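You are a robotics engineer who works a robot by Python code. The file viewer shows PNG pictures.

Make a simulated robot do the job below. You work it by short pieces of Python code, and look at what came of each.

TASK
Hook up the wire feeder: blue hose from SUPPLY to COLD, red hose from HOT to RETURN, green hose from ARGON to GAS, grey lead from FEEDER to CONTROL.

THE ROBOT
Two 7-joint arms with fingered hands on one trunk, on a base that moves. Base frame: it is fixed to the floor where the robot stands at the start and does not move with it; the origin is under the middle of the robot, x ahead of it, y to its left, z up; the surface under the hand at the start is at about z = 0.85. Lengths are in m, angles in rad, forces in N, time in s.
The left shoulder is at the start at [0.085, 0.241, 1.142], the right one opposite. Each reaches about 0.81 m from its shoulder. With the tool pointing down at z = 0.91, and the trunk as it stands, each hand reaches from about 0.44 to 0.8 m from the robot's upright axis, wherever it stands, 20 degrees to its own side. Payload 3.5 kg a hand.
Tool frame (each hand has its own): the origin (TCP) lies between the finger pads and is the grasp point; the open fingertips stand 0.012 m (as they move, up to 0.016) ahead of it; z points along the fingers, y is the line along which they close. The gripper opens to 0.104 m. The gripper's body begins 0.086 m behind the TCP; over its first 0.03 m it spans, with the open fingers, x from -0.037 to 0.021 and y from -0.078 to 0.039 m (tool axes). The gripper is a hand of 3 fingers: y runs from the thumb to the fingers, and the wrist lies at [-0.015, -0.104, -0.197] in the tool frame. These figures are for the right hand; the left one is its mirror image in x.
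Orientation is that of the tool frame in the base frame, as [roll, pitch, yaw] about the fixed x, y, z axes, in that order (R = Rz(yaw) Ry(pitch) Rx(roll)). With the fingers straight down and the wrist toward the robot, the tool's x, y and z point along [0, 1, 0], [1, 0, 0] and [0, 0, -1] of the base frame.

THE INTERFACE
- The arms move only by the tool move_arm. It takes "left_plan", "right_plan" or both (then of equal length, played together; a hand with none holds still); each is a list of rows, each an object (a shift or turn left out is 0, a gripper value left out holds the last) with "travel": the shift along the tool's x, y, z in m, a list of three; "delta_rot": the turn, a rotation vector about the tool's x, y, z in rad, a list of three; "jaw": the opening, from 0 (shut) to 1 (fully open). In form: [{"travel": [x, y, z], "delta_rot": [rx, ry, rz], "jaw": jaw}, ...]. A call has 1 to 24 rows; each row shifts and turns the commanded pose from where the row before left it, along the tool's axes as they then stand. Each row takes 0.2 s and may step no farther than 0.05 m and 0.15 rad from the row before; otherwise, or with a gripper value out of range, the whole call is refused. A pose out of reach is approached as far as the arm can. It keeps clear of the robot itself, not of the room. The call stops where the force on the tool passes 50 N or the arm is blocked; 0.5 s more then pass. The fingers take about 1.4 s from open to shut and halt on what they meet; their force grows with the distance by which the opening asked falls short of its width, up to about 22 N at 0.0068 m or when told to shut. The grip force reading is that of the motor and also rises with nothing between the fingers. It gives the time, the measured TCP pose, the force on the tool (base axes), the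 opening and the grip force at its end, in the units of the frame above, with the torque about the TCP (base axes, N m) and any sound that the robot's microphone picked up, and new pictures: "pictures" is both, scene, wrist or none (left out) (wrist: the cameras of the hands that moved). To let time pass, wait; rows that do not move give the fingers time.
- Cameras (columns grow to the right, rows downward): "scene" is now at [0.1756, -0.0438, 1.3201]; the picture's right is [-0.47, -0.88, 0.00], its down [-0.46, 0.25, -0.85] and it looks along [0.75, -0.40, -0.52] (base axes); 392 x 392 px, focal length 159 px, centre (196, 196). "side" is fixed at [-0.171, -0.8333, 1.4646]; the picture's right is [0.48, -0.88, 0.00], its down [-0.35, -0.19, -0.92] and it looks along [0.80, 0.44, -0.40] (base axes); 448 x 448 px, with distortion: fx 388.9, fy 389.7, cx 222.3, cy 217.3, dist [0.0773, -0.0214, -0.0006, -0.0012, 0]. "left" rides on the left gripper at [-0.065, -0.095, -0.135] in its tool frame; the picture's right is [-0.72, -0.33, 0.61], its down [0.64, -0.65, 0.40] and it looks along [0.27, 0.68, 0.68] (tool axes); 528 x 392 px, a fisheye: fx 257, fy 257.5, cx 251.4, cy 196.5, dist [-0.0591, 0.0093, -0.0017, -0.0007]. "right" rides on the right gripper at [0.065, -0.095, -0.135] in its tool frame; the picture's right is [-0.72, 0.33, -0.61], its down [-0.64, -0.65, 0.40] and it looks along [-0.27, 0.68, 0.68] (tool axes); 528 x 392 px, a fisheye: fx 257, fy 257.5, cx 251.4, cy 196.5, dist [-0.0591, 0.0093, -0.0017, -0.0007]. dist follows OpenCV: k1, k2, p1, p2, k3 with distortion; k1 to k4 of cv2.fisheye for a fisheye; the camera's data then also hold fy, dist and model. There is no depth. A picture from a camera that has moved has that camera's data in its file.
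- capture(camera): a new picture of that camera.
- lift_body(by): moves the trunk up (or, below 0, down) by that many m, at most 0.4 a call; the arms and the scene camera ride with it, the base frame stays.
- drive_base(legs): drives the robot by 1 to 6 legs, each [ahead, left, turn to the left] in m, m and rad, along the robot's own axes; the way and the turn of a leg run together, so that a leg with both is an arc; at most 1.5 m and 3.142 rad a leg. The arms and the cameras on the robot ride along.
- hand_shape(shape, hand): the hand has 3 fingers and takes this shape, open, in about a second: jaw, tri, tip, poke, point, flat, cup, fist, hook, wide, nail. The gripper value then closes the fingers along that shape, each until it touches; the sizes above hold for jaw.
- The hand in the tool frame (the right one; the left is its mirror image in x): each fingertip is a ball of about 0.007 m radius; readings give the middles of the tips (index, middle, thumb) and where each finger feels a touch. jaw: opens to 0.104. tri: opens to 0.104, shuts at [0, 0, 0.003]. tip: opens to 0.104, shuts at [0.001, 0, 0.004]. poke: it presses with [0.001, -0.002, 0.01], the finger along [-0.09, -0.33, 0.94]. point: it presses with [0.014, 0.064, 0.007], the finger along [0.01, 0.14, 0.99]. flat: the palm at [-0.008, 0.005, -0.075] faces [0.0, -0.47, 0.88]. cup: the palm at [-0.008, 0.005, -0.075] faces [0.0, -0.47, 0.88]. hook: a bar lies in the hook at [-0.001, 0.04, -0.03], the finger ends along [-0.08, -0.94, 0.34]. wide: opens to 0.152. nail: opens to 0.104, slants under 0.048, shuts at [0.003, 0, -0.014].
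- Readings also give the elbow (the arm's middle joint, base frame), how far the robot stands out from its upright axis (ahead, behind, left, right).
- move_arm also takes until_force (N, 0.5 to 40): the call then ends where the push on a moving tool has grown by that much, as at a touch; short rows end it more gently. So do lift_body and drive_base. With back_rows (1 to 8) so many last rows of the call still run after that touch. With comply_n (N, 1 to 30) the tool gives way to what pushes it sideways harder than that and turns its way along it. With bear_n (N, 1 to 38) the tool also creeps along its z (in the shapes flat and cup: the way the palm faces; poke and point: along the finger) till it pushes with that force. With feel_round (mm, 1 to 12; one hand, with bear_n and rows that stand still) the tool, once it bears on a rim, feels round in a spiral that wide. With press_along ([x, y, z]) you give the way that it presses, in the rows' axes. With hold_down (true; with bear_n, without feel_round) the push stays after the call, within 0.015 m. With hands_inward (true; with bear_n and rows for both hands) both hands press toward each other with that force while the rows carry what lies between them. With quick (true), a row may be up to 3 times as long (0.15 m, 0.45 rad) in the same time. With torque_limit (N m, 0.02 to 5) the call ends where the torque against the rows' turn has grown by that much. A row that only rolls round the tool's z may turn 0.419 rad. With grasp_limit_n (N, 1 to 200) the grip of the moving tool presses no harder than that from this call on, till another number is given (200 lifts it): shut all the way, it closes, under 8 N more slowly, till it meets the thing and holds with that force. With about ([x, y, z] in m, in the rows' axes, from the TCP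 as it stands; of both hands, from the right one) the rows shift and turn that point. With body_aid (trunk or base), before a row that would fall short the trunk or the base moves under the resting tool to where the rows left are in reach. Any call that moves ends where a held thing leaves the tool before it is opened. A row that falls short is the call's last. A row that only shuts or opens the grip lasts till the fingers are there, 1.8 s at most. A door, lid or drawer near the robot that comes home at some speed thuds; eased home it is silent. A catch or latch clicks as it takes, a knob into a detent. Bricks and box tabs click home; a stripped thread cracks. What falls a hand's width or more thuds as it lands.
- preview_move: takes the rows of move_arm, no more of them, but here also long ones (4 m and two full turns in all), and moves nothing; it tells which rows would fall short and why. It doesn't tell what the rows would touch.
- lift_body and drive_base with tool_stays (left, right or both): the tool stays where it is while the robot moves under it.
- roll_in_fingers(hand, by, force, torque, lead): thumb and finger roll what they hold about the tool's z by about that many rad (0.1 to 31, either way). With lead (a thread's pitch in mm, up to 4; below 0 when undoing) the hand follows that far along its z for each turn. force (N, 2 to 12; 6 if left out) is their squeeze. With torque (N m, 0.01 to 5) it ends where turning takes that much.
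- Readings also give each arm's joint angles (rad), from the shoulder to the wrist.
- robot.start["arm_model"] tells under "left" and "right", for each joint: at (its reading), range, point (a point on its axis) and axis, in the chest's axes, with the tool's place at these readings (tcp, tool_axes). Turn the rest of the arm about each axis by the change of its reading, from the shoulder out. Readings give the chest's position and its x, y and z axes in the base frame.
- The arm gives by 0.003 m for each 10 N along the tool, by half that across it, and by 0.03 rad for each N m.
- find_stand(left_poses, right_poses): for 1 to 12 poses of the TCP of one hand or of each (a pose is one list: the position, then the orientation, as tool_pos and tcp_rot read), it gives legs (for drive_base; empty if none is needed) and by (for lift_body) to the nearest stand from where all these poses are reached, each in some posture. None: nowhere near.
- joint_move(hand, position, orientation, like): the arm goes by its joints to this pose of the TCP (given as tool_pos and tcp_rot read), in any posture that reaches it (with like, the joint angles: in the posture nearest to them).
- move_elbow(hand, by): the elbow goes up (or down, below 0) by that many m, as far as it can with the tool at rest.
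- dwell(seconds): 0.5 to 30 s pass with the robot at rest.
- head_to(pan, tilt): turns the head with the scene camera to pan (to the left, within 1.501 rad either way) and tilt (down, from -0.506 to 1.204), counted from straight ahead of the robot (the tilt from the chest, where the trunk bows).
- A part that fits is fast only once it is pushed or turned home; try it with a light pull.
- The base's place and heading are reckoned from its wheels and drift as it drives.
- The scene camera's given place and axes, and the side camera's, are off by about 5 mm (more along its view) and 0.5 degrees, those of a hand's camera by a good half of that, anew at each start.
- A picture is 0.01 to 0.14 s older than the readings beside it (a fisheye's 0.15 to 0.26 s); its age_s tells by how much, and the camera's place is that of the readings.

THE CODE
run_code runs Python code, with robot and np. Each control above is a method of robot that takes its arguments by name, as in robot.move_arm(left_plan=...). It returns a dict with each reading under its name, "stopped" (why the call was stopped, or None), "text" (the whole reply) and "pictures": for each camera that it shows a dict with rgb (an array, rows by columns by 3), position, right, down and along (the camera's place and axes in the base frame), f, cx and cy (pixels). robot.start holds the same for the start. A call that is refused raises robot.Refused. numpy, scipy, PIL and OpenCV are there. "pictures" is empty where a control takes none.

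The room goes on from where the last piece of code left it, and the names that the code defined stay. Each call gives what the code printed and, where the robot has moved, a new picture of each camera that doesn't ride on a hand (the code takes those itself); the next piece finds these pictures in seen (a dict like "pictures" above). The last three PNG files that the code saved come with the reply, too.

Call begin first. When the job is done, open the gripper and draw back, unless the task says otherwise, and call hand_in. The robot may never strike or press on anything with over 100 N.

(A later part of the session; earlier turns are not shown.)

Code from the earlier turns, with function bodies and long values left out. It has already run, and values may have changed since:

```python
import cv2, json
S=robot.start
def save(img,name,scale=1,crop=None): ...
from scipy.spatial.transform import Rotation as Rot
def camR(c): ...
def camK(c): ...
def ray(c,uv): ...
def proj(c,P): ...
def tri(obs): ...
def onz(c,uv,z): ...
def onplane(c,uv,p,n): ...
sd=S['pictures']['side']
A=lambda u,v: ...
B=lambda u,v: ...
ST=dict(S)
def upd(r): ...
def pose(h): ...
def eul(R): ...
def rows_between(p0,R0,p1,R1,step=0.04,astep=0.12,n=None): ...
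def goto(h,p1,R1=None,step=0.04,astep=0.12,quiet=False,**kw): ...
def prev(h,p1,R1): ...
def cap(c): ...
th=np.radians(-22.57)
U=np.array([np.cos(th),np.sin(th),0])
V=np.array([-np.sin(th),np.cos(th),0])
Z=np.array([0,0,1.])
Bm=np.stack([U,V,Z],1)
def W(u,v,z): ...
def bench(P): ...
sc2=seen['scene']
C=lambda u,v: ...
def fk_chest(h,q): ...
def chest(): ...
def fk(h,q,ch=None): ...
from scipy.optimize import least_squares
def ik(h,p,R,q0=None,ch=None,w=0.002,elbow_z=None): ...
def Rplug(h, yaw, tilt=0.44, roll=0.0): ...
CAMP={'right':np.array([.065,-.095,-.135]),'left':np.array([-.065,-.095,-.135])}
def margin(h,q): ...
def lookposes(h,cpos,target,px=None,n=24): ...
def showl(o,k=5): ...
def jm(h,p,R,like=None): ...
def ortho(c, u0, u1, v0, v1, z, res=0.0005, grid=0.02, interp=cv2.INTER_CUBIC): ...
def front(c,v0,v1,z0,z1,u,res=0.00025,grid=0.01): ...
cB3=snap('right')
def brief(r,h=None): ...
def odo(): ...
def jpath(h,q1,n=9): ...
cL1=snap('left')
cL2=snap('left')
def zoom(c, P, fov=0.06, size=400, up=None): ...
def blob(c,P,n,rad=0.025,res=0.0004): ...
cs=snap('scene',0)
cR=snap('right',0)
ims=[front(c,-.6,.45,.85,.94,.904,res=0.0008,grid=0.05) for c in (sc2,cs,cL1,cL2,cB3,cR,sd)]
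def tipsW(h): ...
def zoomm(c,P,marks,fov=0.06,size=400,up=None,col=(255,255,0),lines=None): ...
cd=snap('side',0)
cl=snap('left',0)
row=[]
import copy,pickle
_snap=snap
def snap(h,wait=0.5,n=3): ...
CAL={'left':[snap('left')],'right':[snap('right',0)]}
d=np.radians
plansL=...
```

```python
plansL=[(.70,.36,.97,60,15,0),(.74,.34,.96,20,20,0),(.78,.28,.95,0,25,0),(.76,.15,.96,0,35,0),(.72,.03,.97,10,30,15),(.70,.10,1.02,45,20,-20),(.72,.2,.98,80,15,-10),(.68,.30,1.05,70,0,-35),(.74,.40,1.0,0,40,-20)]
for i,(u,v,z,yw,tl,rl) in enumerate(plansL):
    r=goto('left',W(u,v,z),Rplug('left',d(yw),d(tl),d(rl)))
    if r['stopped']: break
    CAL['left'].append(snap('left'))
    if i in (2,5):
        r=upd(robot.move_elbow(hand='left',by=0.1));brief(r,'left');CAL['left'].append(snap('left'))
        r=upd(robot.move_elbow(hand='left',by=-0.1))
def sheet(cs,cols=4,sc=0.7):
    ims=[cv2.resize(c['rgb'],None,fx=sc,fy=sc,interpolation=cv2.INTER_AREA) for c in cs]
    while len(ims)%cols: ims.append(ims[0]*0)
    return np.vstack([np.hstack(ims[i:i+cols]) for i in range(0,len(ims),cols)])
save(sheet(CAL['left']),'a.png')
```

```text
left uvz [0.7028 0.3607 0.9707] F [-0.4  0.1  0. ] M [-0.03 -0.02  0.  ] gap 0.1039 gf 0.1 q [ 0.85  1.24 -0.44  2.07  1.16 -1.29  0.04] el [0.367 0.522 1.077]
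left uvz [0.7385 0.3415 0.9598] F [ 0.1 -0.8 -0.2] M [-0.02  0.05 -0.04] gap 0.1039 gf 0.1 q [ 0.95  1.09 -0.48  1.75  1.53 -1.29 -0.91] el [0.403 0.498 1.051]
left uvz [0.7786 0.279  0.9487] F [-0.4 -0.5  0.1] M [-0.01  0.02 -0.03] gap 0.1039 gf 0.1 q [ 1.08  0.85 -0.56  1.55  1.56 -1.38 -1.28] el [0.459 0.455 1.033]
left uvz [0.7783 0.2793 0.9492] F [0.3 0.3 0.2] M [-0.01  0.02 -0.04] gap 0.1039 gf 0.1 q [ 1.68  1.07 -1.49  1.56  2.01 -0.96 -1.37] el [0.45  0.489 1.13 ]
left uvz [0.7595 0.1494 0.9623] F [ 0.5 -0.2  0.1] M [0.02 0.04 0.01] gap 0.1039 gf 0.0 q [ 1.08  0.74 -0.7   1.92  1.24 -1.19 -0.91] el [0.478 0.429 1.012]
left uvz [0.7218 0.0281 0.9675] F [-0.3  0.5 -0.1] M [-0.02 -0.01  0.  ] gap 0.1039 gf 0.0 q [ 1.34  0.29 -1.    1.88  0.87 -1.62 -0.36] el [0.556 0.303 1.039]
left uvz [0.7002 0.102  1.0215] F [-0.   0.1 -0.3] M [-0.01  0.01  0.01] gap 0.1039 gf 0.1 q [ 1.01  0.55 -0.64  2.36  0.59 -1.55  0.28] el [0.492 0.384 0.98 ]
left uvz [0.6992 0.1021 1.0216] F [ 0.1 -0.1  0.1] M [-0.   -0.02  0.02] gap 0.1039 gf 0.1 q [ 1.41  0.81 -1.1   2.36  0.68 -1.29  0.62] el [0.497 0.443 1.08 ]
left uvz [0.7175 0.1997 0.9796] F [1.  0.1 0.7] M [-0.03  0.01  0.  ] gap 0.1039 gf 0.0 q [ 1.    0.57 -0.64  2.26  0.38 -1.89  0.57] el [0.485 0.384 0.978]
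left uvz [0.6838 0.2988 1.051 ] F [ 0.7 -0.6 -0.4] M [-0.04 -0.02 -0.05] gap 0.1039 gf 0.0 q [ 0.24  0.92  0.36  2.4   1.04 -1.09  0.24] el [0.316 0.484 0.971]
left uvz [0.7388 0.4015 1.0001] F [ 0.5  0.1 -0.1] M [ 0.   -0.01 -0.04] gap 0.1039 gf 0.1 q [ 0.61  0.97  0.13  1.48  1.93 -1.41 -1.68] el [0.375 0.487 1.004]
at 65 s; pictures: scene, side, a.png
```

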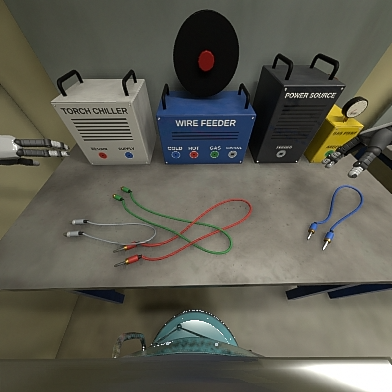

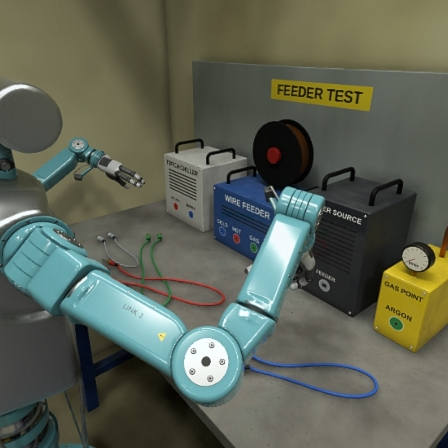

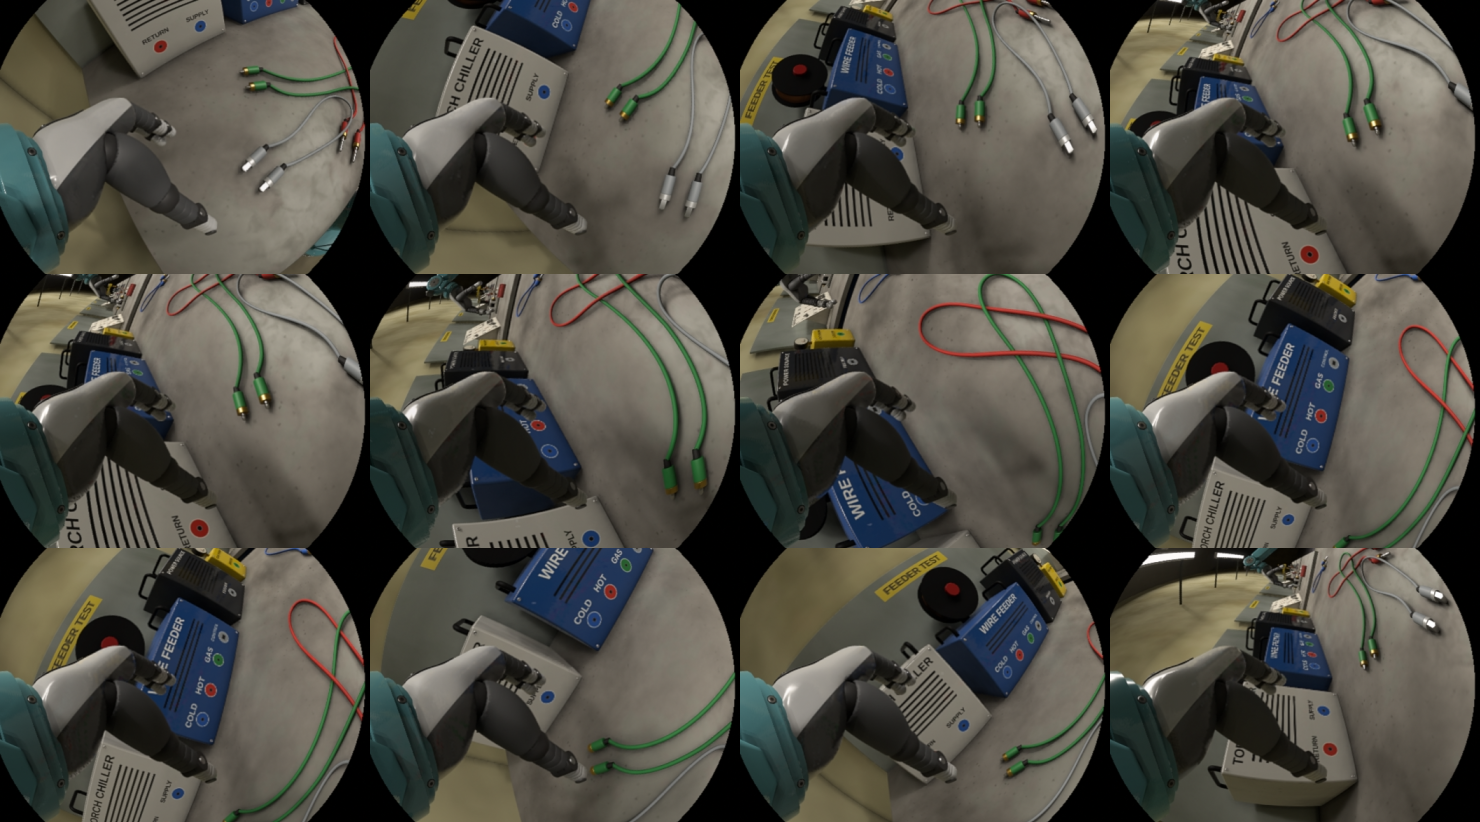

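```python
plansR=[(.70,-.36,.97,-60,15,0),(.74,-.36,.96,-25,20,0),(.78,-.28,.95,0,25,0),(.76,-.15,.96,0,35,0),(.72,-.03,.97,-10,30,-15),(.70,-.08,1.02,-45,20,20),(.72,-.2,.98,-80,15,10),(.68,-.30,1.05,-70,0,35),(.74,-.42,1.0,-20,30,20),(.62,-.40,.97,-90,0,0)]
for i,(u,v,z,yw,tl,rl) in enumerate(plansR):
    r=goto('right',W(u,v,z),Rplug('right',d(yw),d(tl),d(rl)))
    if r['stopped']: break
    CAL['right'].append(snap('right'))
    if i in (2,5):
        r=upd(robot.move_elbow(hand='right',by=0.1));brief(r,'right');CAL['right'].append(snap('right'))
        r=upd(robot.move_elbow(hand='right',by=-0.06))
save(sheet(CAL['right']),'a.png')
pickle.dump(CAL,open('cal.pkl','wb'))
```

```text
right uvz [ 0.7002 -0.3587  0.9717] F [ 1.  -0.2 -0.4] M [ 0.03 -0.01 -0.03] gap 0.1039 gf 0.1 q [ 0.8   1.19 -0.36  2.09  1.13 -1.36  0.03] el [ 0.375 -0.516  1.058]
right uvz [ 0.7377 -0.3604  0.9581] F [-0.2  0.  -0.1] M [ 0.    0.   -0.01] gap 0.1039 gf 0.1 q [ 0.88  1.09 -0.39  1.76  1.48 -1.3  -0.86] el [ 0.398 -0.503  1.044]
right uvz [ 0.7821 -0.2806  0.9507] F [-0.9 -1.  -0.5] M [0.01 0.01 0.01] gap 0.1039 gf 0.0 q [ 1.07  0.82 -0.51  1.55  1.52 -1.41 -1.28] el [ 0.464 -0.454  1.026]
right uvz [ 0.7821 -0.2807  0.9508] F [-0.4  0.5  0.4] M [0.02 0.01 0.02] gap 0.1039 gf 0.0 q [ 1.63  1.06 -1.42  1.55  1.97 -0.99 -1.36] el [ 0.453 -0.489  1.124]
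right uvz [ 0.7594 -0.1499  0.964 ] F [ 0.5  0.9 -0.4] M [0.03 0.   0.01] gap 0.1039 gf 0.1 q [ 1.23  0.83 -0.91  1.93  1.31 -1.07 -0.85] el [ 0.48  -0.45   1.046]
right uvz [ 0.7197 -0.0306  0.9681] F [ 0.3 -0.3 -0.7] M [-0.01  0.01 -0.01] gap 0.104 gf 0.0 q [ 1.45  0.35 -1.14  1.89  0.96 -1.53 -0.27] el [ 0.564 -0.321  1.066]
right uvz [ 0.702  -0.0803  1.019 ] F [0.1 0.3 0.2] M [-0.01 -0.    0.  ] gap 0.104 gf 0.0 q [ 1.18  0.61 -0.88  2.33  0.58 -1.47  0.46] el [ 0.508 -0.397  1.02 ]
right uvz [ 0.7017 -0.0806  1.0187] F [-0.1  0.2 -0.7] M [0.01 0.02 0.  ] gap 0.104 gf 0.0 q [ 1.64  0.78 -1.37  2.34  0.65 -1.23  0.8 ] el [ 0.515 -0.433  1.121]
right uvz [ 0.7185 -0.1998  0.9806] F [-0.1  0.9 -0.2] M [-0.02  0.    0.01] gap 0.104 gf 0.1 q [ 1.34  0.79 -1.05  2.24  0.62 -1.72  0.9 ] el [ 0.495 -0.437  1.063]
right uvz [ 0.6799 -0.3013  1.0484] F [-0.4 -0.7 -0.3] M [-0.   -0.04 -0.02] gap 0.104 gf 0.0 q [ 1.03  1.74 -0.89  2.42  0.64 -0.4   1.06] el [ 0.267 -0.541  1.178]
right uvz [ 0.7386 -0.4183  1.002 ] F [ 0.7 -1.1  0.7] M [-0.04 -0.03  0.03] gap 0.104 gf 0.2 q [-0.27  2.25 -0.28  1.63  0.78  0.8   0.47] el [ 0.382 -0.482  1.297]
right uvz [ 0.6207 -0.3989  0.9683] F [-0.7  0.3 -0.4] M [-0.02  0.    0.03] gap 0.104 gf 0.1 q [ 0.26  2.21 -0.4   2.29  1.29 -0.44  0.96] el [ 0.291 -0.489  1.315]
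at 95 s; pictures: scene, side, a.png
```

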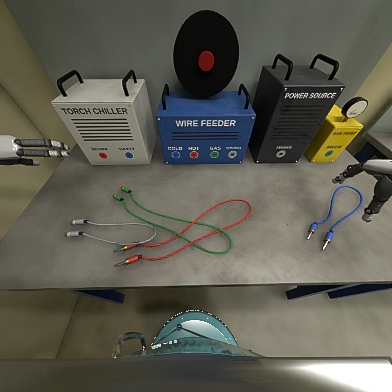

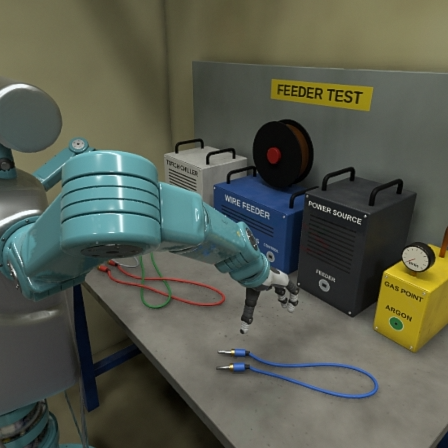

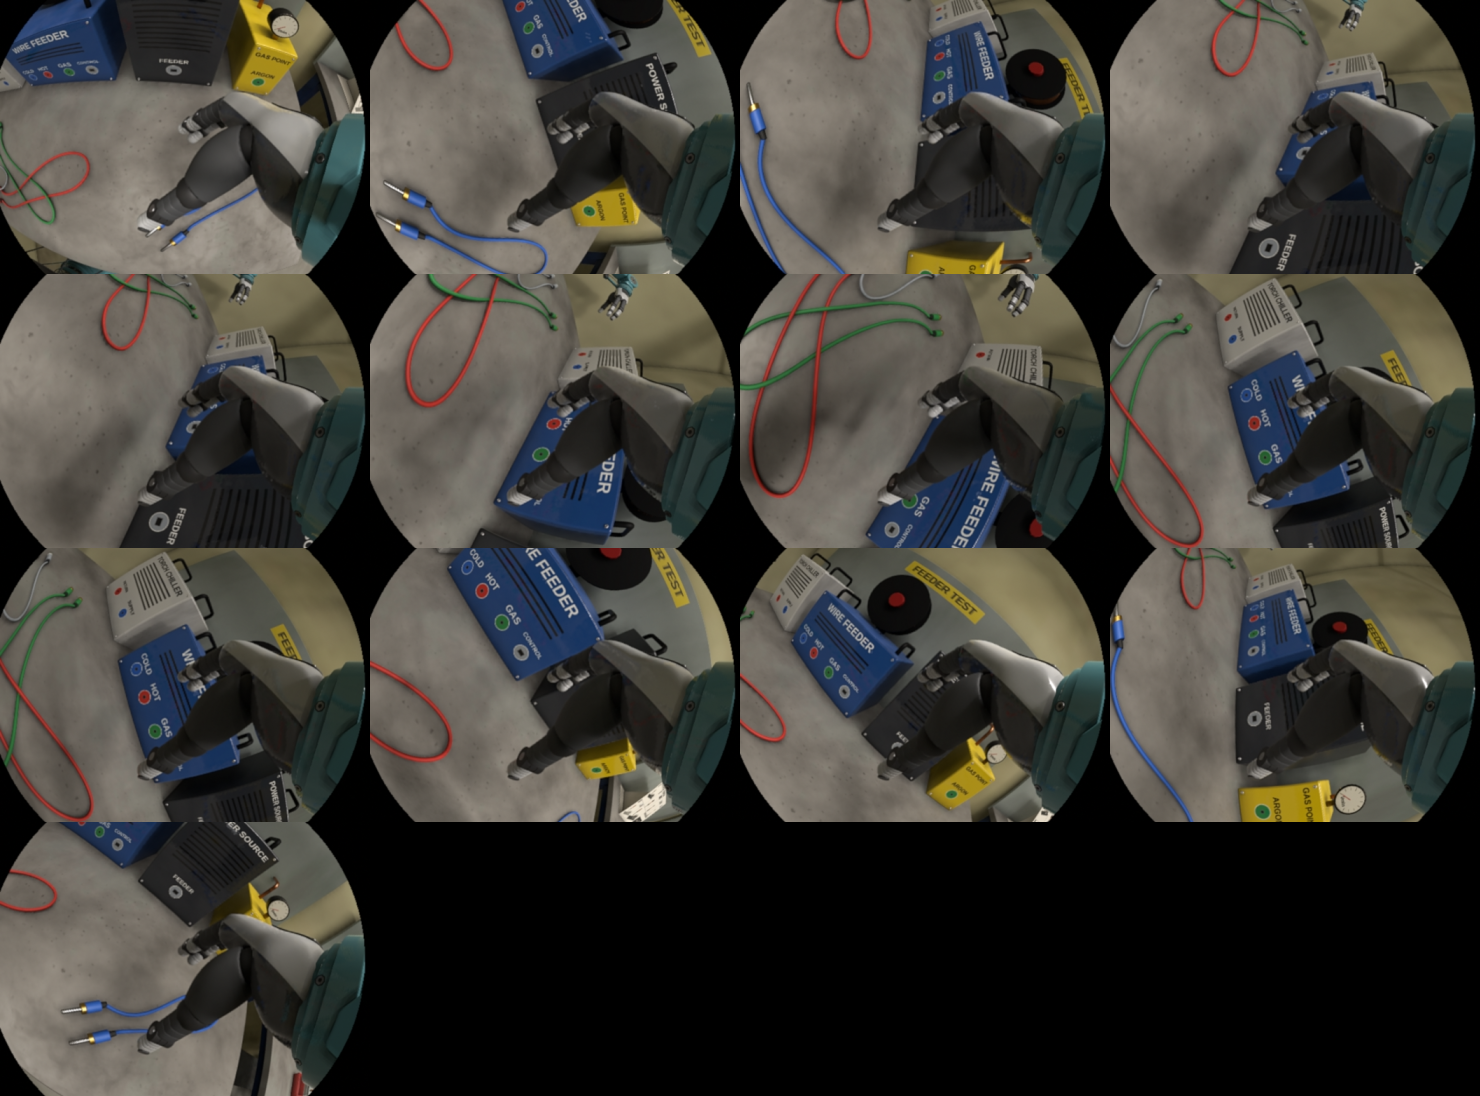

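```python
CAL['left']+= []
def handmask(cs):
    A_=np.stack([cv2.cvtColor(c['rgb'],cv2.COLOR_RGB2GRAY).astype(float) for c in cs])
    return A_
MASK={}
polyR=np.array([(505,360),(560,305),(630,270),(680,255),(790,288),(900,325),(935,350),(975,320),(1056,315),(1056,784),(870,784),(825,690),(825,650),(765,590),(720,520),(590,590),(500,645),(430,670),(385,660),(388,612),(430,565),(520,505),(555,430),(525,410)])/2
polyL=np.array([(510,372),(495,350),(440,315),(365,275),(320,272),(200,322),(100,372),(40,345),(0,345),(0,784),(150,784),(200,725),(203,660),(270,590),(305,530),(420,605),(520,650),(590,678),(628,668),(626,625),(580,572),(495,520),(460,440),(480,415)])/2
for h,pl in (('left',polyL),('right',polyR)):
    m=np.ones((392,528),np.uint8);cv2.fillPoly(m,[pl.astype(np.int32)],0)
    mx=np.max([c['rgb'].max(2) for c in CAL[h]],0);circ=(cv2.GaussianBlur(mx,(5,5),0)>25).astype(np.uint8)
    MASK[h+'circ']=cv2.erode(circ,np.ones((9,9),np.uint8),borderValue=0)
    MASK[h]=cv2.erode(m,np.ones((5,5),np.uint8))*MASK[h+'circ']
def rect(c,P,e1,e2,n1,n2,res,mask=None):
    # patch centred on P; columns along e1, rows along e2
    s1=(np.arange(n1)-(n1-1)/2)*res;s2=(np.arange(n2)-(n2-1)/2)*res
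    Q=P+s1[None,:,None]*e1+s2[:,None,None]*e2
    m=proj(c,Q.reshape(-1,3)).reshape(n2,n1,2).astype(np.float32)
    im=cv2.remap(c['rgb'],m[...,0],m[...,1],cv2.INTER_CUBIC)
    if mask is None: mask=MASK.get(c.get('name'),np.ones(c['rgb'].shape[:2],np.uint8))
    ok=cv2.remap(mask,m[...,0],m[...,1],cv2.INTER_NEAREST)
    return im,ok
SOCK0={'RETURN':.378,'SUPPLY':.272,'COLD':.082,'HOT':.008,'GAS':-.076,'CONTROL':-.148,'FEEDER':-.342,'ARGON':-.535}
UF=0.894
for k in ['RETURN']:
    pass
ims=[]
for h,i,k,dv in [('left',13%len(CAL['left']),'SUPPLY',-.03),('left',0,'RETURN',-.03),('left',9,'COLD',-.03),('left',9,'HOT',-.03),('right',9,'GAS',0),('right',9,'CONTROL',0),('right',11,'FEEDER',0),('right',1,'ARGON',0)]:
    im,ok=rect(CAL[h][i],W(UF,SOCK0[k]+dv,.893),-V,-Z,300,300,0.00025);ims.append(im)
save(np.vstack([np.hstack(ims[:4]),np.hstack(ims[4:])]),'a.png')
save(np.hstack([CAL[h][0]['rgb']*MASK[h][...,None] for h in('left','right')]),'b.png')
```

```text
at 95 s; pictures: a.png, b.png
```

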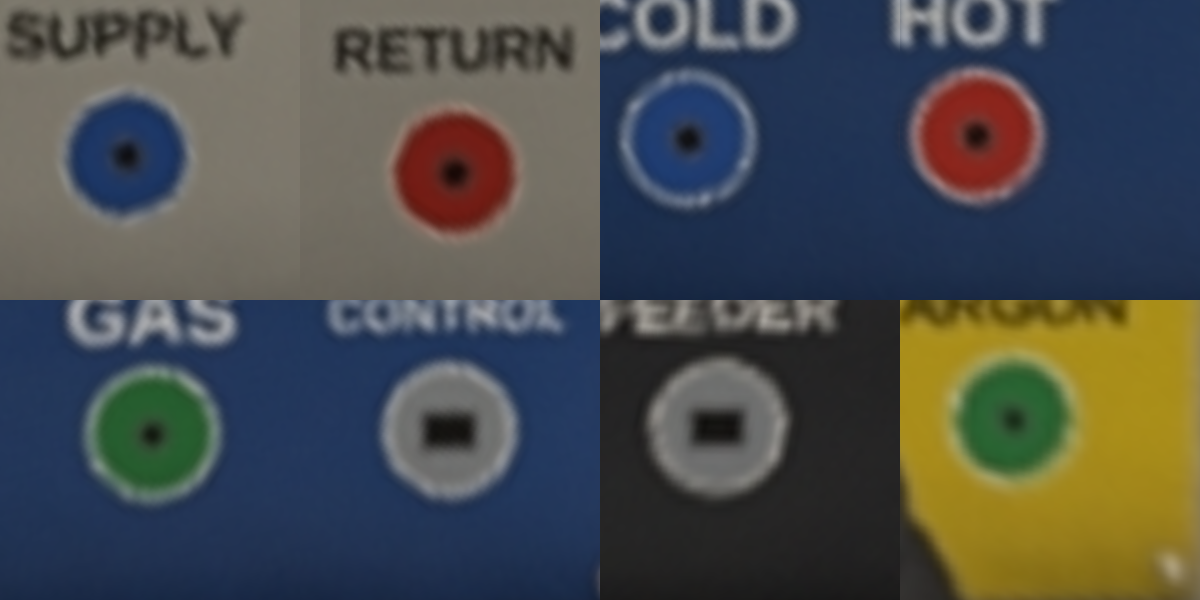

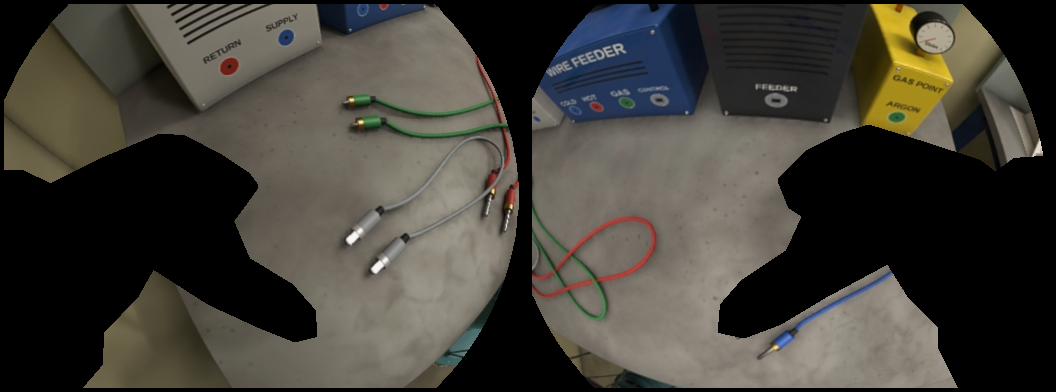

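```python
RES=0.0005;TN=81
def subpix(m):
    y,x=np.unravel_index(np.argmax(m),m.shape);dx=dy=0
    if 0<x<m.shape[1]-1: dx=.5*(m[y,x-1]-m[y,x+1])/(m[y,x-1]-2*m[y,x]+m[y,x+1]+1e-12)
    if 0<y<m.shape[0]-1: dy=.5*(m[y-1,x]-m[y+1,x])/(m[y-1,x]-2*m[y,x]+m[y+1,x]+1e-12)
    return x+dx,y+dy,m[y,x]
TPL={}
for (h,i,k,dv),(px,py) in zip([('left',1,'SUPPLY',-.03),('left',0,'RETURN',-.03),('left',9,'COLD',-.03),('left',9,'HOT',-.03),('right',9,'GAS',0),('right',9,'CONTROL',0),('right',11,'FEEDER',0),('right',1,'ARGON',0)],[(127,156),(155,173),(88,138),(76,135),(152,134),(149,131),(118,127),(114,119)]):
    P=W(UF,SOCK0[k]+dv-(px-149.5)*.00025,.893-(py-149.5)*.00025)
    im,_=rect(CAL[h][i],P,-V,-Z,TN,TN,RES);im=im.astype(np.float32)
    TPL[k]=(im+im[::-1]+im[:,::-1]+im[::-1,::-1])/4
def match(c,P,tpl,e1,e2,search,res=RES,mask=None,minok=0.97):
    n=tpl.shape[0];s=int(search/res);N=n+2*s
    im,ok=rect(c,P,e1,e2,N,N,res,mask)
    okf=cv2.boxFilter(ok.astype(np.float32),-1,(n,n))[n//2:N-n//2,n//2:N-n//2]
    if okf.max()<minok: return None
    m=cv2.matchTemplate(im.astype(np.float32),tpl.astype(np.float32),cv2.TM_CCOEFF_NORMED)
    m2=np.where(okf>=minok,m,-1)
    y,x=np.unravel_index(np.argmax(m2),m.shape)
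    if x in(0,2*s) or y in(0,2*s) or m[y-1:y+2,x-1:x+2].max()>m[y,x]+1e-9: return None
    xx,yy,sc_=subpix(m[y-1:y+2,x-1:x+2]);x+=xx-1;y+=yy-1
    Q=P+(x-s)*res*e1+(y-s)*res*e2
    return proj(c,Q),float(sc_),Q
def pxsize(c,P,e1,e2):
    a=proj(c,np.array([P,P+e1*.001,P+e2*.001]));J=np.stack([a[1]-a[0],a[2]-a[0]]);return 0.001/max(np.linalg.svd(J)[1][-1],1e-6)
OBS=[]
for h in('left','right'):
    for i,c in enumerate(CAL[h]):
        s=''
        for k in SOCK0:
            P=W(UF,SOCK0[k]+(-.035 if h=='left' else 0),.893)
            if pxsize(c,P,V,Z)>.0045: continue
            m=match(c,P,TPL[k],-V,-Z,.028)
            if m and m[1]>.72:
                OBS.append((h,i,k,m[0]));b=bench(m[2]);s+=' %s(%.0f,%.0f,%.2f)'%(k,1000*(b[1]-SOCK0[k]),1000*(b[2]-.893),m[1])
        print(h,i,s)
```

```text
left 0  RETURN(-31,-6,1.00) SUPPLY(-28,-4,0.99)
left 1  SUPPLY(-24,-1,0.99) COLD(-17,1,0.93)
left 2  COLD(-22,2,0.89) HOT(-18,3,0.94)
left 3  RETURN(-31,-4,0.98)
left 4  RETURN(-31,-4,0.98)
left 5 
left 6 
left 7  SUPPLY(-19,-2,0.99) COLD(-15,0,0.96) HOT(-13,1,0.98) GAS(-10,2,0.95) CONTROL(-8,3,0.98)
left 8  SUPPLY(-19,-2,0.99) COLD(-15,1,0.95) HOT(-13,1,0.98) GAS(-10,2,0.95) CONTROL(-8,3,0.97)
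left 9  COLD(-15,3,0.98) HOT(-12,4,0.99) GAS(-8,4,0.97)
left 10  SUPPLY(-26,1,0.99) COLD(-18,3,0.93) HOT(-14,4,0.96) GAS(-10,4,0.91)
left 11  RETURN(-36,-0,0.99) SUPPLY(-33,1,0.99) COLD(-25,4,0.77)
right 0  HOT(0,0,0.91) GAS(0,2,0.90) CONTROL(0,4,0.97) FEEDER(1,8,0.98) ARGON(6,13,0.99)
right 1  GAS(5,2,0.95) CONTROL(5,3,0.99)
right 2  HOT(12,-0,0.91) GAS(11,1,0.90)
right 3  FEEDER(5,3,0.98)
right 4  FEEDER(5,3,0.98)
right 5 
right 6  RETURN(1,-5,0.94) CONTROL(-3,1,0.99)
right 7  RETURN(-8,-1,0.95) SUPPLY(-7,0,0.97) COLD(-5,3,0.91) HOT(-4,4,0.97)
right 8  RETURN(-8,-1,0.94) SUPPLY(-7,0,0.97) COLD(-6,3,0.92) HOT(-4,4,0.97)
right 9  COLD(-4,2,0.96) HOT(-3,3,0.99) GAS(-1,4,0.99) CONTROL(0,5,1.00) ARGON(10,10,0.97)
right 10  COLD(-2,4,0.85) HOT(-0,5,0.95) GAS(1,6,0.95) CONTROL(2,6,0.98) ARGON(5,10,0.99)
right 11  GAS(13,3,0.87) CONTROL(11,4,0.96) FEEDER(8,6,0.99)
right 12  GAS(0,6,0.95) CONTROL(1,7,0.98) FEEDER(3,9,0.98)
at 95 s; pictures: none, as the robot has not moved
```

```python
CAMR_N={'left':np.array([[-.72,.64,.2676],[-.3265,-.651,.684],[.612,.406,.678]])}
u_,s_,vt_=np.linalg.svd(CAMR_N['left']);CAMR_N['left']=u_@vt_
CAMR_N['right']=np.diag([-1,1,1])@CAMR_N['left']@np.diag([-1,1,1])
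def ortho3(R):
    u_,s_,vt_=np.linalg.svd(R);return u_@vt_
def chestof(st): return np.array(st['chest position']),ortho3(np.array(st['chest axes']).T)
# compare the three sources of the tool pose
for h in('left','right'):
    D1=[];D2=[]
    for c in CAL[h]:
        p,R=c['tool'];pf,Rf,_=fk(h,c['ST'][h+'_joint angles'],chestof(c['ST']))
        Rc=ortho3(camR(c))@CAMR_N[h].T;pc=c['position']-Rc@CAMP[h]
        D1.append(np.r_[R.T@(pf-p),Rot.from_matrix(R.T@ortho3(Rf)).as_rotvec()]);D2.append(np.r_[R.T@(pc-p),Rot.from_matrix(R.T@Rc).as_rotvec()])
    D1=np.array(D1);D2=np.array(D2)
    print(h,'fk-tool',D1.mean(0),D1.std(0));print(h,'cam-tool',D2.mean(0),D2.std(0));print(h,'cam-fk',(D2-D1).std(0))
def reported(c):
    h=c['name'];p,R=c['tool'];pf,Rf,_=fk(h,c['ST'][h+'_joint angles'],chestof(c['ST']));Rf=ortho3(Rf)
    Rc=ortho3(camR(c))@CAMR_N[h].T;pc=c['position']-Rc@CAMP[h]
    return (p+pc)/2,ortho3(R+Rc)
def delta(h,st,dq):
    q=np.array(st[h+'_joint angles']);ch=chestof(st)
    p0,R0,_=fk(h,q,ch);p1,R1,_=fk(h,q+dq,ch);dR=ortho3(R1)@ortho3(R0).T
    return dR,p1-dR@p0
def truecam(c,dq,he,nz=None):
    h=c['name']
    if 'rep' not in c: c['rep']=reported(c)
    p,R=c['rep'];dR,dp=delta(h,c['ST'],dq);p=dR@p+dp;R=dR@R
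    if nz is not None: p=p+nz[:3];R=Rot.from_rotvec(nz[3:]).as_matrix()@R
    c2=dict(c);c2['ttool']=(p,R);c2['position']=p+R@(CAMP[h]+he[:3]);Rc=R@Rot.from_rotvec(he[3:]).as_matrix()@CAMR_N[h]
    c2['right'],c2['down'],c2['along']=Rc.T;return c2
SK=list(SOCK0)
def unpack(x):
    return {'left':x[0:7],'right':x[7:14]},{'left':x[14:20],'right':x[20:26]}
def sockP(x,k):
    v=x[29+SK.index(k)];return W(x[26]+x[27]*v,v,x[28])
def resid(x):
    dq,he=unpack(x);cams={h:[truecam(c,dq[h],he[h]) for c in CAL[h]] for h in CAL}
    e=[(proj(cams[h][i],sockP(x,k))-uv)/1.0 for h,i,k,uv in OBS]
    return np.concatenate(e+[x[:14]/.03,x[14:26]/np.array([.003]*3+[.005]*3+[.003]*3+[.005]*3)])
x0=np.r_[np.zeros(26),UF,0,.893,list(SOCK0.values())]
s=least_squares(resid,x0,loss='soft_l1',f_scale=2);x1=s.x
print('rms',np.sqrt(np.mean(s.fun[:2*len(OBS)]**2)));print(unpack(x1));print(x1[26:])
cov=np.linalg.inv(s.jac.T@s.jac);print(np.sqrt(np.diag(cov)))
```

```text
left fk-tool [ 0.0002  0.0004 -0.0001 -0.0003 -0.0004  0.0006] [0.0008 0.0008 0.0008 0.0013 0.0017 0.0013]
left cam-tool [0.0008 0.0006 0.0006 0.0005 0.0011 0.    ] [0.0009 0.0008 0.0008 0.0009 0.0019 0.002 ]
left cam-fk [0.0011 0.0008 0.0011 0.0012 0.0011 0.0011]
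right fk-tool [-0.0003  0.      0.0002  0.0002  0.0002  0.0007] [0.0009 0.0008 0.0008 0.001  0.0014 0.0009]
right cam-tool [-0.0008 -0.0005  0.0012  0.0011 -0.0015  0.0017] [0.0007 0.0008 0.0009 0.0012 0.0015 0.0009]
right cam-fk [0.0012 0.0008 0.0007 0.0009 0.0013 0.0012]
rms 0.20055072509962824
({'left': array([-0.0004,  0.0007,  0.0013, -0.0003,  0.0006, -0.0017, -0.0049]), 'right': array([ 0.0004, -0.0019,  0.0008,  0.0005, -0.0001,  0.0004,  0.0022])}, {'left': array([ 0.0006, -0.0004, -0.0014, -0.0003, -0.0015,  0.0014]), 'right': array([-0.0027, -0.0022,  0.0017,  0.0032, -0.0003,  0.0013])})
[ 0.8849 -0.017   0.9005  0.3497  0.2496  0.0698  0.     -0.0797 -0.1497 -0.3398 -0.5297]
[0.0212 0.003  0.0025 0.0023 0.0017 0.0032 0.0058 0.021  0.0018 0.0026 0.0019 0.0017 0.0027 0.0058 0.0015 0.0014 0.0016 0.0036 0.0042 0.0045 0.0012 0.0013
 0.0015 0.0033 0.0038 0.0043 0.0053 0.0041 0.0128 0.0021 0.0019 0.0018 0.0018 0.0018 0.0017 0.0017 0.0023]
at 95 s; pictures: none, as the robot has not moved
```

```python
SOCK={'RETURN':.35,'SUPPLY':.25,'COLD':.07,'HOT':0.,'GAS':-.08,'CONTROL':-.15,'FEEDER':-.34,'ARGON':-.53}
def resid2(y):
    x=np.r_[np.zeros(14),y];return np.r_[resid(x)[:2*len(OBS)]/0.3,resid(x)[2*len(OBS)+14:]]
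s=least_squares(resid2,x1[14:],loss='soft_l1',f_scale=2);x2=np.r_[np.zeros(14),s.x]
print('rms',0.3*np.sqrt(np.mean(s.fun[:2*len(OBS)]**2)),unpack(x2)[1],x2[26:]);print(np.sqrt(np.diag(np.linalg.inv(s.jac.T@s.jac))))
HE=unpack(x2)[1]
def fixcam(c):
    if c['name'] not in('left','right'): return c
    if 'raw' not in c: c['raw']={k:c[k] for k in('position','right','down','along')}
    c.update(c['raw'])
    c2=truecam(c,np.zeros(7),HE[c['name']]);c.update(c2);return c
for h in CAL:
    for c in CAL[h]: fixcam(c)
UF=0.885;ZS=float(x2[28])
def setframe(Pref,vref,yaw):
    global U,V,Bm,O,th
    th=yaw;U=np.array([np.cos(th),np.sin(th),0]);V=np.array([-np.sin(th),np.cos(th),0]);Bm=np.stack([U,V,Z],1)
    O=Pref-W(UF,vref,0);O[2]=0
PS=np.array([sockP(x2,k) for k in SK]);dv=PS[0]-PS[-1]
setframe(PS.mean(0),np.mean(list(SOCK.values())),np.arctan2(dv[1],dv[0])-np.pi/2)
def Wp(u,v,z): return O+W(u,v,z)
def bp(P): return bench(np.array(P)-O)
print(bp(PS),O,th)
def odo():
    x,y,a=ST['robot x, y, heading'];b=bp([x,y,0]);return np.array([b[0],b[1],a-th])
print('base',odo())
# table height by photo-consistency of speck texture
def ncc_z(c1,c2,u,v,zs):
    out=[]
    for z in zs:
        a,ok1=rect(c1,Wp(u,v,z),-V,-U,160,160,.0006);b,ok2=rect(c2,Wp(u,v,z),-V,-U,160,160,.0006)
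        f=lambda im:(lambda g:cv2.GaussianBlur(g,(0,0),1.2)-cv2.GaussianBlur(g,(0,0),6))(im.astype(np.float32).mean(2))
        m=cv2.erode((ok1*ok2),np.ones((25,25),np.uint8))>0
        if m.sum()<3000: return None
        a=f(a)[m];b=f(b)[m];out.append((a@b)/np.linalg.norm(a)/np.linalg.norm(b))
    return np.array(out)
zs=np.arange(.84,.8701,.001)
for h,i,j,u,v in [('right',1,5,.75,-.26),('right',2,9,.75,-.26),('right',0,3,.74,-.25),('right',3,12,.75,-.26),('left',0,3,.68,.33),('left',1,4,.68,.33),('left',6,9,.76,.02),('left',5,7,.76,.02)]:
    o_=ncc_z(CAL[h][i],CAL[h][j],u,v,zs)
    if o_ is not None: print(h,i,j,zs[o_.argmax()].round(4),o_.max().round(2))
```

```text
rms 0.22818804492710587 {'left': array([ 0.0019, -0.0011, -0.0011, -0.0006, -0.0008,  0.0087]), 'right': array([-0.0033, -0.0026,  0.0018,  0.0014,  0.0029,  0.0037])} [ 0.8851 -0.0137  0.9     0.3489  0.2484  0.0682 -0.0018 -0.0816 -0.1516 -0.3416 -0.5313]
[0.0007 0.0006 0.0005 0.0016 0.0012 0.0012 0.0005 0.0004 0.0005 0.0013 0.0009 0.001  0.0002 0.0008 0.0003 0.0003 0.0003 0.0003 0.0003 0.0003 0.0003 0.0003
 0.0006]
[[ 0.885   0.3505  0.9   ]
 [ 0.885   0.2499  0.9   ]
 [ 0.885   0.0698  0.9   ]
 [ 0.885  -0.0002  0.9   ]
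 [ 0.885  -0.0801  0.9   ]
 [ 0.885  -0.1501  0.9   ]
 [ 0.885  -0.34    0.9   ]
 [ 0.885  -0.5298  0.9   ]] [-0.0051 -0.0127  0.    ] -0.38018398617036686
base [ 0.1965  0.0114 -0.0158]
right 1 5 0.85 0.75
right 2 9 0.85 0.86
right 0 3 0.851 0.76
right 3 12 0.849 0.84
left 0 3 0.849 0.73
left 1 4 0.85 0.75
left 6 9 0.854 0.57
left 5 7 0.85 0.69
at 95 s; pictures: none, as the robot has not moved
```

```python
def brief(r,h=None):
    for hh in ([h] if h else ['left','right']):
        print(hh,'uvz',bp(ST[hh+'_tool_pos']),'F',bench(ST[hh+'_contact_force']).round(1),'M',bench(ST[hh+'_moment']).round(2),'gap',ST[hh+'_finger_gap'],'gf',ST[hh+'_grip_force'],'q',np.round(ST[hh+'_joint angles'],2),'el',bp(ST[hh+'_elbow']).round(3))
    if r is not None:
        if r.get('stopped'): print('STOPPED',r['stopped'])
        extra={k:v for k,v in r.items() if k not in S and k!='pictures' and 'allow a turn' not in k}
        if extra: print(extra)
def snap(h,wait=0.5,n=3):
    c=_snap(h,wait,n)
    c['ST']={k:copy.deepcopy(v) for k,v in ST.items() if k not in('arm_model','text')}
    return fixcam(c)
def ortho(c,u0,u1,v0,v1,z,res=0.0005,grid=0.02):
    n2=int(round((u1-u0)/res))+1;n1=int(round((v1-v0)/res))+1
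    im,ok=rect(c,Wp((u0+u1)/2,(v0+v1)/2,z),-V,-U,n1,n2,res);im=im.copy()
    return gridon(im,u0,u1,v0,v1,res,grid)
def gridon(im,u0,u1,v0,v1,res,grid):
    if grid:
        for u in np.arange(np.ceil(u0/grid)*grid,u1,grid):
            y=int(round((u1-u)/res));cv2.line(im,(0,y),(8,y),(255,255,0),1);cv2.putText(im,'%.2f'%u,(10,y+4),0,.38,(255,255,0),1)
            for v in np.arange(np.ceil(v0/grid)*grid,v1,grid):
                x=int(round((v1-v)/res));cv2.circle(im,(x,y),1,(255,255,0),-1)
        for v in np.arange(np.ceil(v0/grid)*grid,v1,grid):
            x=int(round((v1-v)/res));cv2.line(im,(x,0),(x,8),(255,255,0),1);cv2.putText(im,'%.2f'%v,(x-16,20),0,.38,(255,255,0),1)
    return im
def mosaic(cs,P,e1,e2,n1,n2,res,pw=6):
    acc=np.zeros((n2,n1,3));ws=np.zeros((n2,n1));best=np.zeros((n2,n1))
    s1=(np.arange(n1)-(n1-1)/2)*res;s2=(np.arange(n2)-(n2-1)/2)*res
    Q=P+s1[None,:,None]*e1+s2[:,None,None]*e2;nn=np.cross(e1,e2)
    for c in cs:
        im,ok=rect(c,P,e1,e2,n1,n2,res)
        D=Q-c['position'];dist=np.linalg.norm(D,axis=2);w=np.abs(D@nn)/dist**2
        fe=np.clip(cv2.distanceTransform(ok,cv2.DIST_L2,3)/12,0,1)
        best=np.maximum(best,w*(fe>.5));w=w**pw*fe**2
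        acc+=im*w[...,None];ws+=w
    return (acc/np.maximum(ws,1e-12)[...,None]).astype(np.uint8),best
FM,FB=mosaic(CAL['left']+CAL['right'],Wp(UF,-.08,.99),-V,-Z,2201,561,RES)
def fmpix(v,z): return int(round(1100-(v+.08)/RES)),int(round(280-(z-.99)/RES))
save(gridon(cv2.resize(FM,None,fx=.625,fy=.625,interpolation=cv2.INTER_AREA),.85,1.13,-.63,.47,.0008,.05),'a.png')
TM,TB=mosaic(CAL['left']+CAL['right'],Wp(.665,-.06,.854),-V,-U,1301,481,.001)
save(gridon(TM.copy(),.425,.905,-.71,.59,.001,.05),'b.png')
```

```text
at 95 s; pictures: a.png, b.png
```

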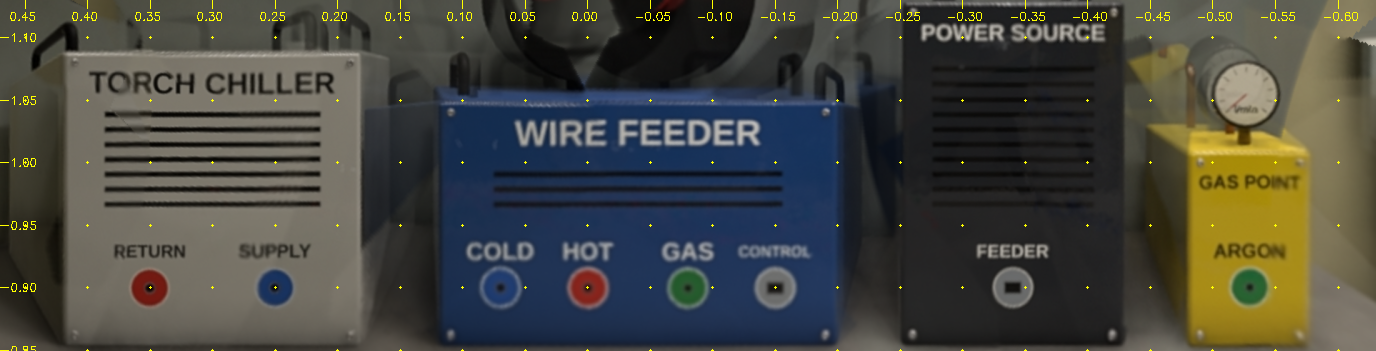

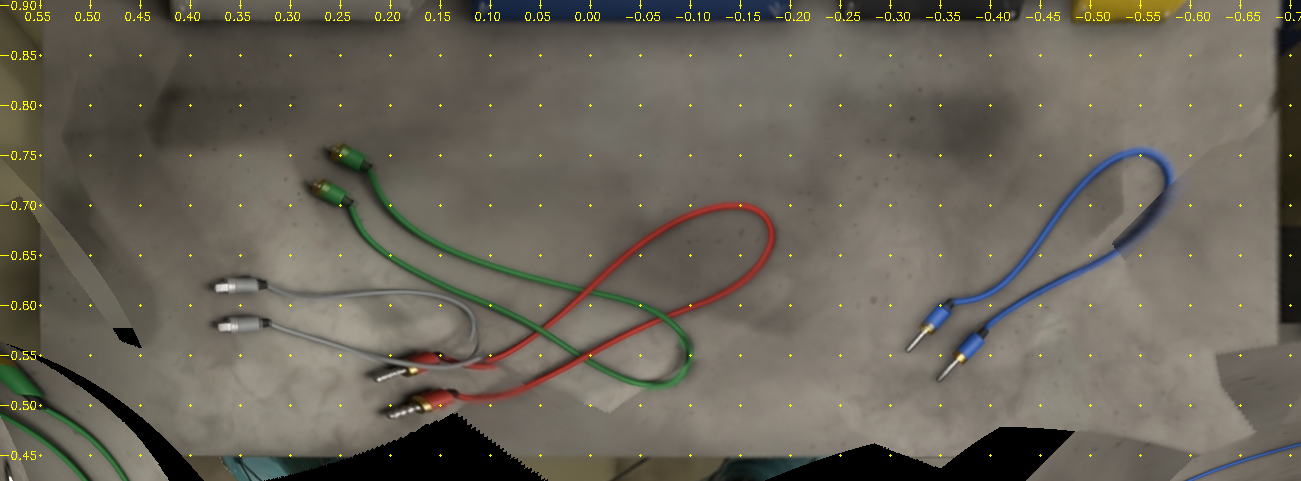

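```python
_proj=proj
def rect(c,P,e1,e2,n1,n2,res,mask=None):
    s1=(np.arange(n1)-(n1-1)/2)*res;s2=(np.arange(n2)-(n2-1)/2)*res
    Q=P+s1[None,:,None]*e1+s2[:,None,None]*e2
    m=proj(c,Q.reshape(-1,3)).reshape(n2,n1,2).astype(np.float32)
    D=Q-c['position'];front_=(D@c['along'])/np.linalg.norm(D,axis=2)>0.25
    m[~front_]=-50
    im=cv2.remap(c['rgb'],m[...,0],m[...,1],cv2.INTER_CUBIC)
    if mask is None: mask=c.get('mask',MASK.get(c.get('name'),np.ones(c['rgb'].shape[:2],np.uint8)))
    ok=cv2.remap(mask,m[...,0],m[...,1],cv2.INTER_NEAREST)
    return im,ok
LM={}
for k,v in SOCK.items(): LM[k]=(v,.9,TPL[k])
def addlm(name,v,z,n):
    x,y=fmpix(v,z);LM[name]=(v,z,FM[y-n:y+n+1,x-n:x+n+1].astype(np.float32))
for k,v in SOCK.items():
    addlm(k+'a',v+.011,.932,26);addlm(k+'b',v-.011,.932,26)
for i,v in enumerate([.385,.345,.305,.265,.225]): addlm('ch%d'%i,v,1.06,36)
for i,v in enumerate([.045,0.,-.04,-.085,-.125]): addlm('wf%d'%i,v,1.022,36)
for i,v in enumerate([-.29,-.34,-.39]): addlm('ps%d'%i,v,1.102,30)
for i,v in enumerate([-.51,-.55]): addlm('gp%d'%i,v,.982,28)
for i,(v,z) in enumerate([(.383,.968),(.217,.968),(.072,.968),(-.152,.968)]): addlm('gr%d'%i,v,z,36)
def findlm(c,search=.006,thr=.8,names=None,maxpx=.003):
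    out=[]
    for k,(v,z,t) in LM.items():
        if names is not None and k not in names: continue
        P=Wp(UF,v,z);D=P-c['position']
        if D@c['along']/np.linalg.norm(D)<.4 or pxsize(c,P,V,Z)>maxpx: continue
        m=match(c,P,t,-V,-Z,search)
        if m and m[1]>thr: out.append((k,m[0],m[1]))
    return out
def lmP(k): return Wp(UF,LM[k][0],LM[k][1])
def localize(cs,coarse=.03,verbose=True):
    for it,(search,names,thr) in enumerate([(coarse,list(SOCK)+[k for k in LM if k[:2] in('wf','ch','ps','gp')],.85),(.005,None,.8)]):
        if it==0 and not coarse: continue
        ob=[(c,k,uv) for c in cs for k,uv,_ in findlm(c,search,thr,names,.004 if it==0 else .003)]
        if len(ob)<2: print('localize: too few',len(ob));return False
        O0,th0=O.copy(),th;ref=Wp(UF,np.mean([LM[k][0] for c,k,uv in ob]),0);vref=bp(ref)[1]
        def pts(x):
            a=th0+x[2];Vn=np.array([-np.sin(a),np.cos(a),0]);return [ref+[x[0],x[1],0]+Vn*(LM[k][0]-vref)+Z*LM[k][1] for c,k,uv in ob]
        f=lambda x:np.concatenate([proj(c,P)-uv for (c,k,uv),P in zip(ob,pts(x))]+[[x[2]/.05]])
        s=least_squares(f,np.zeros(3),loss='cauchy',f_scale=.7 if it else 2);x=s.x
        setframe(ref+[x[0],x[1],0],vref,th0+x[2])
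        if verbose: print('loc n',len(ob),'shift',bench([x[0],x[1],0])[:2],'dyaw %.4f'%x[2],'med px %.2f'%np.median(np.abs(s.fun)),'sd',np.sqrt(np.diag(np.linalg.inv(s.jac.T@s.jac)))*.4)
    return True
localize(CAL['left']+CAL['right'],coarse=0)
for h in CAL:
    for c in CAL[h][::3]:
        ob=findlm(c);e=np.array([proj(c,lmP(k))-uv for k,uv,_ in ob]).reshape(-1,2);print(h,len(ob),e.mean(0) if len(e) else '',e.std(0) if len(e) else '')
cs=snap('scene',0)
ob=findlm(cs,.04,.75,list(SOCK),.008);print([(k,uv.round(1),proj(cs,lmP(k)).round(1)) for k,uv,_ in ob])
save(cs['rgb'],'a.png',3)
```

```text
loc n 238 shift [ 0. -0.] dyaw -0.0005 med px 0.17 sd [0.0001 0.0001 0.0003]
left 7 [-0.2254 -0.4502] [0.1312 0.1155]
left 2 [-0.2787 -0.3117] [0.2054 0.2102]
left 4 [-0.7351  0.0012] [0.1834 0.1203]
left 10 [0.2293 0.5453] [0.1574 0.0877]
right 15 [-0.1114 -0.1025] [0.0825 0.089 ]
right 3 [-0.071  -0.1666] [0.0651 0.0749]
right 7 [-0.1255 -0.3429] [0.2215 0.0713]
right 15 [0.305  0.1014] [0.0712 0.1171]
right 8 [-0.1707 -0.0118] [0.143  0.0447]
[('RETURN', array([102.5, 155.2]), array([107.1, 155.1])), ('SUPPLY', array([128.6, 154.9]), array([132.6, 154.9])), ('COLD', array([175.4, 154.5]), array([178.4, 154.5])), ('HOT', array([193.5, 154.3]), array([196.1, 154.4])), ('GAS', array([214.1, 154.1]), array([216.3, 154.2])), ('CONTROL', array([232., 154.]), array([234. , 154.1])), ('FEEDER', array([280.5, 153.5]), array([281.8, 153.7])), ('ARGON', array([328.5, 153. ]), array([329.3, 153.3]))]
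at 95 s; pictures: a.png
```

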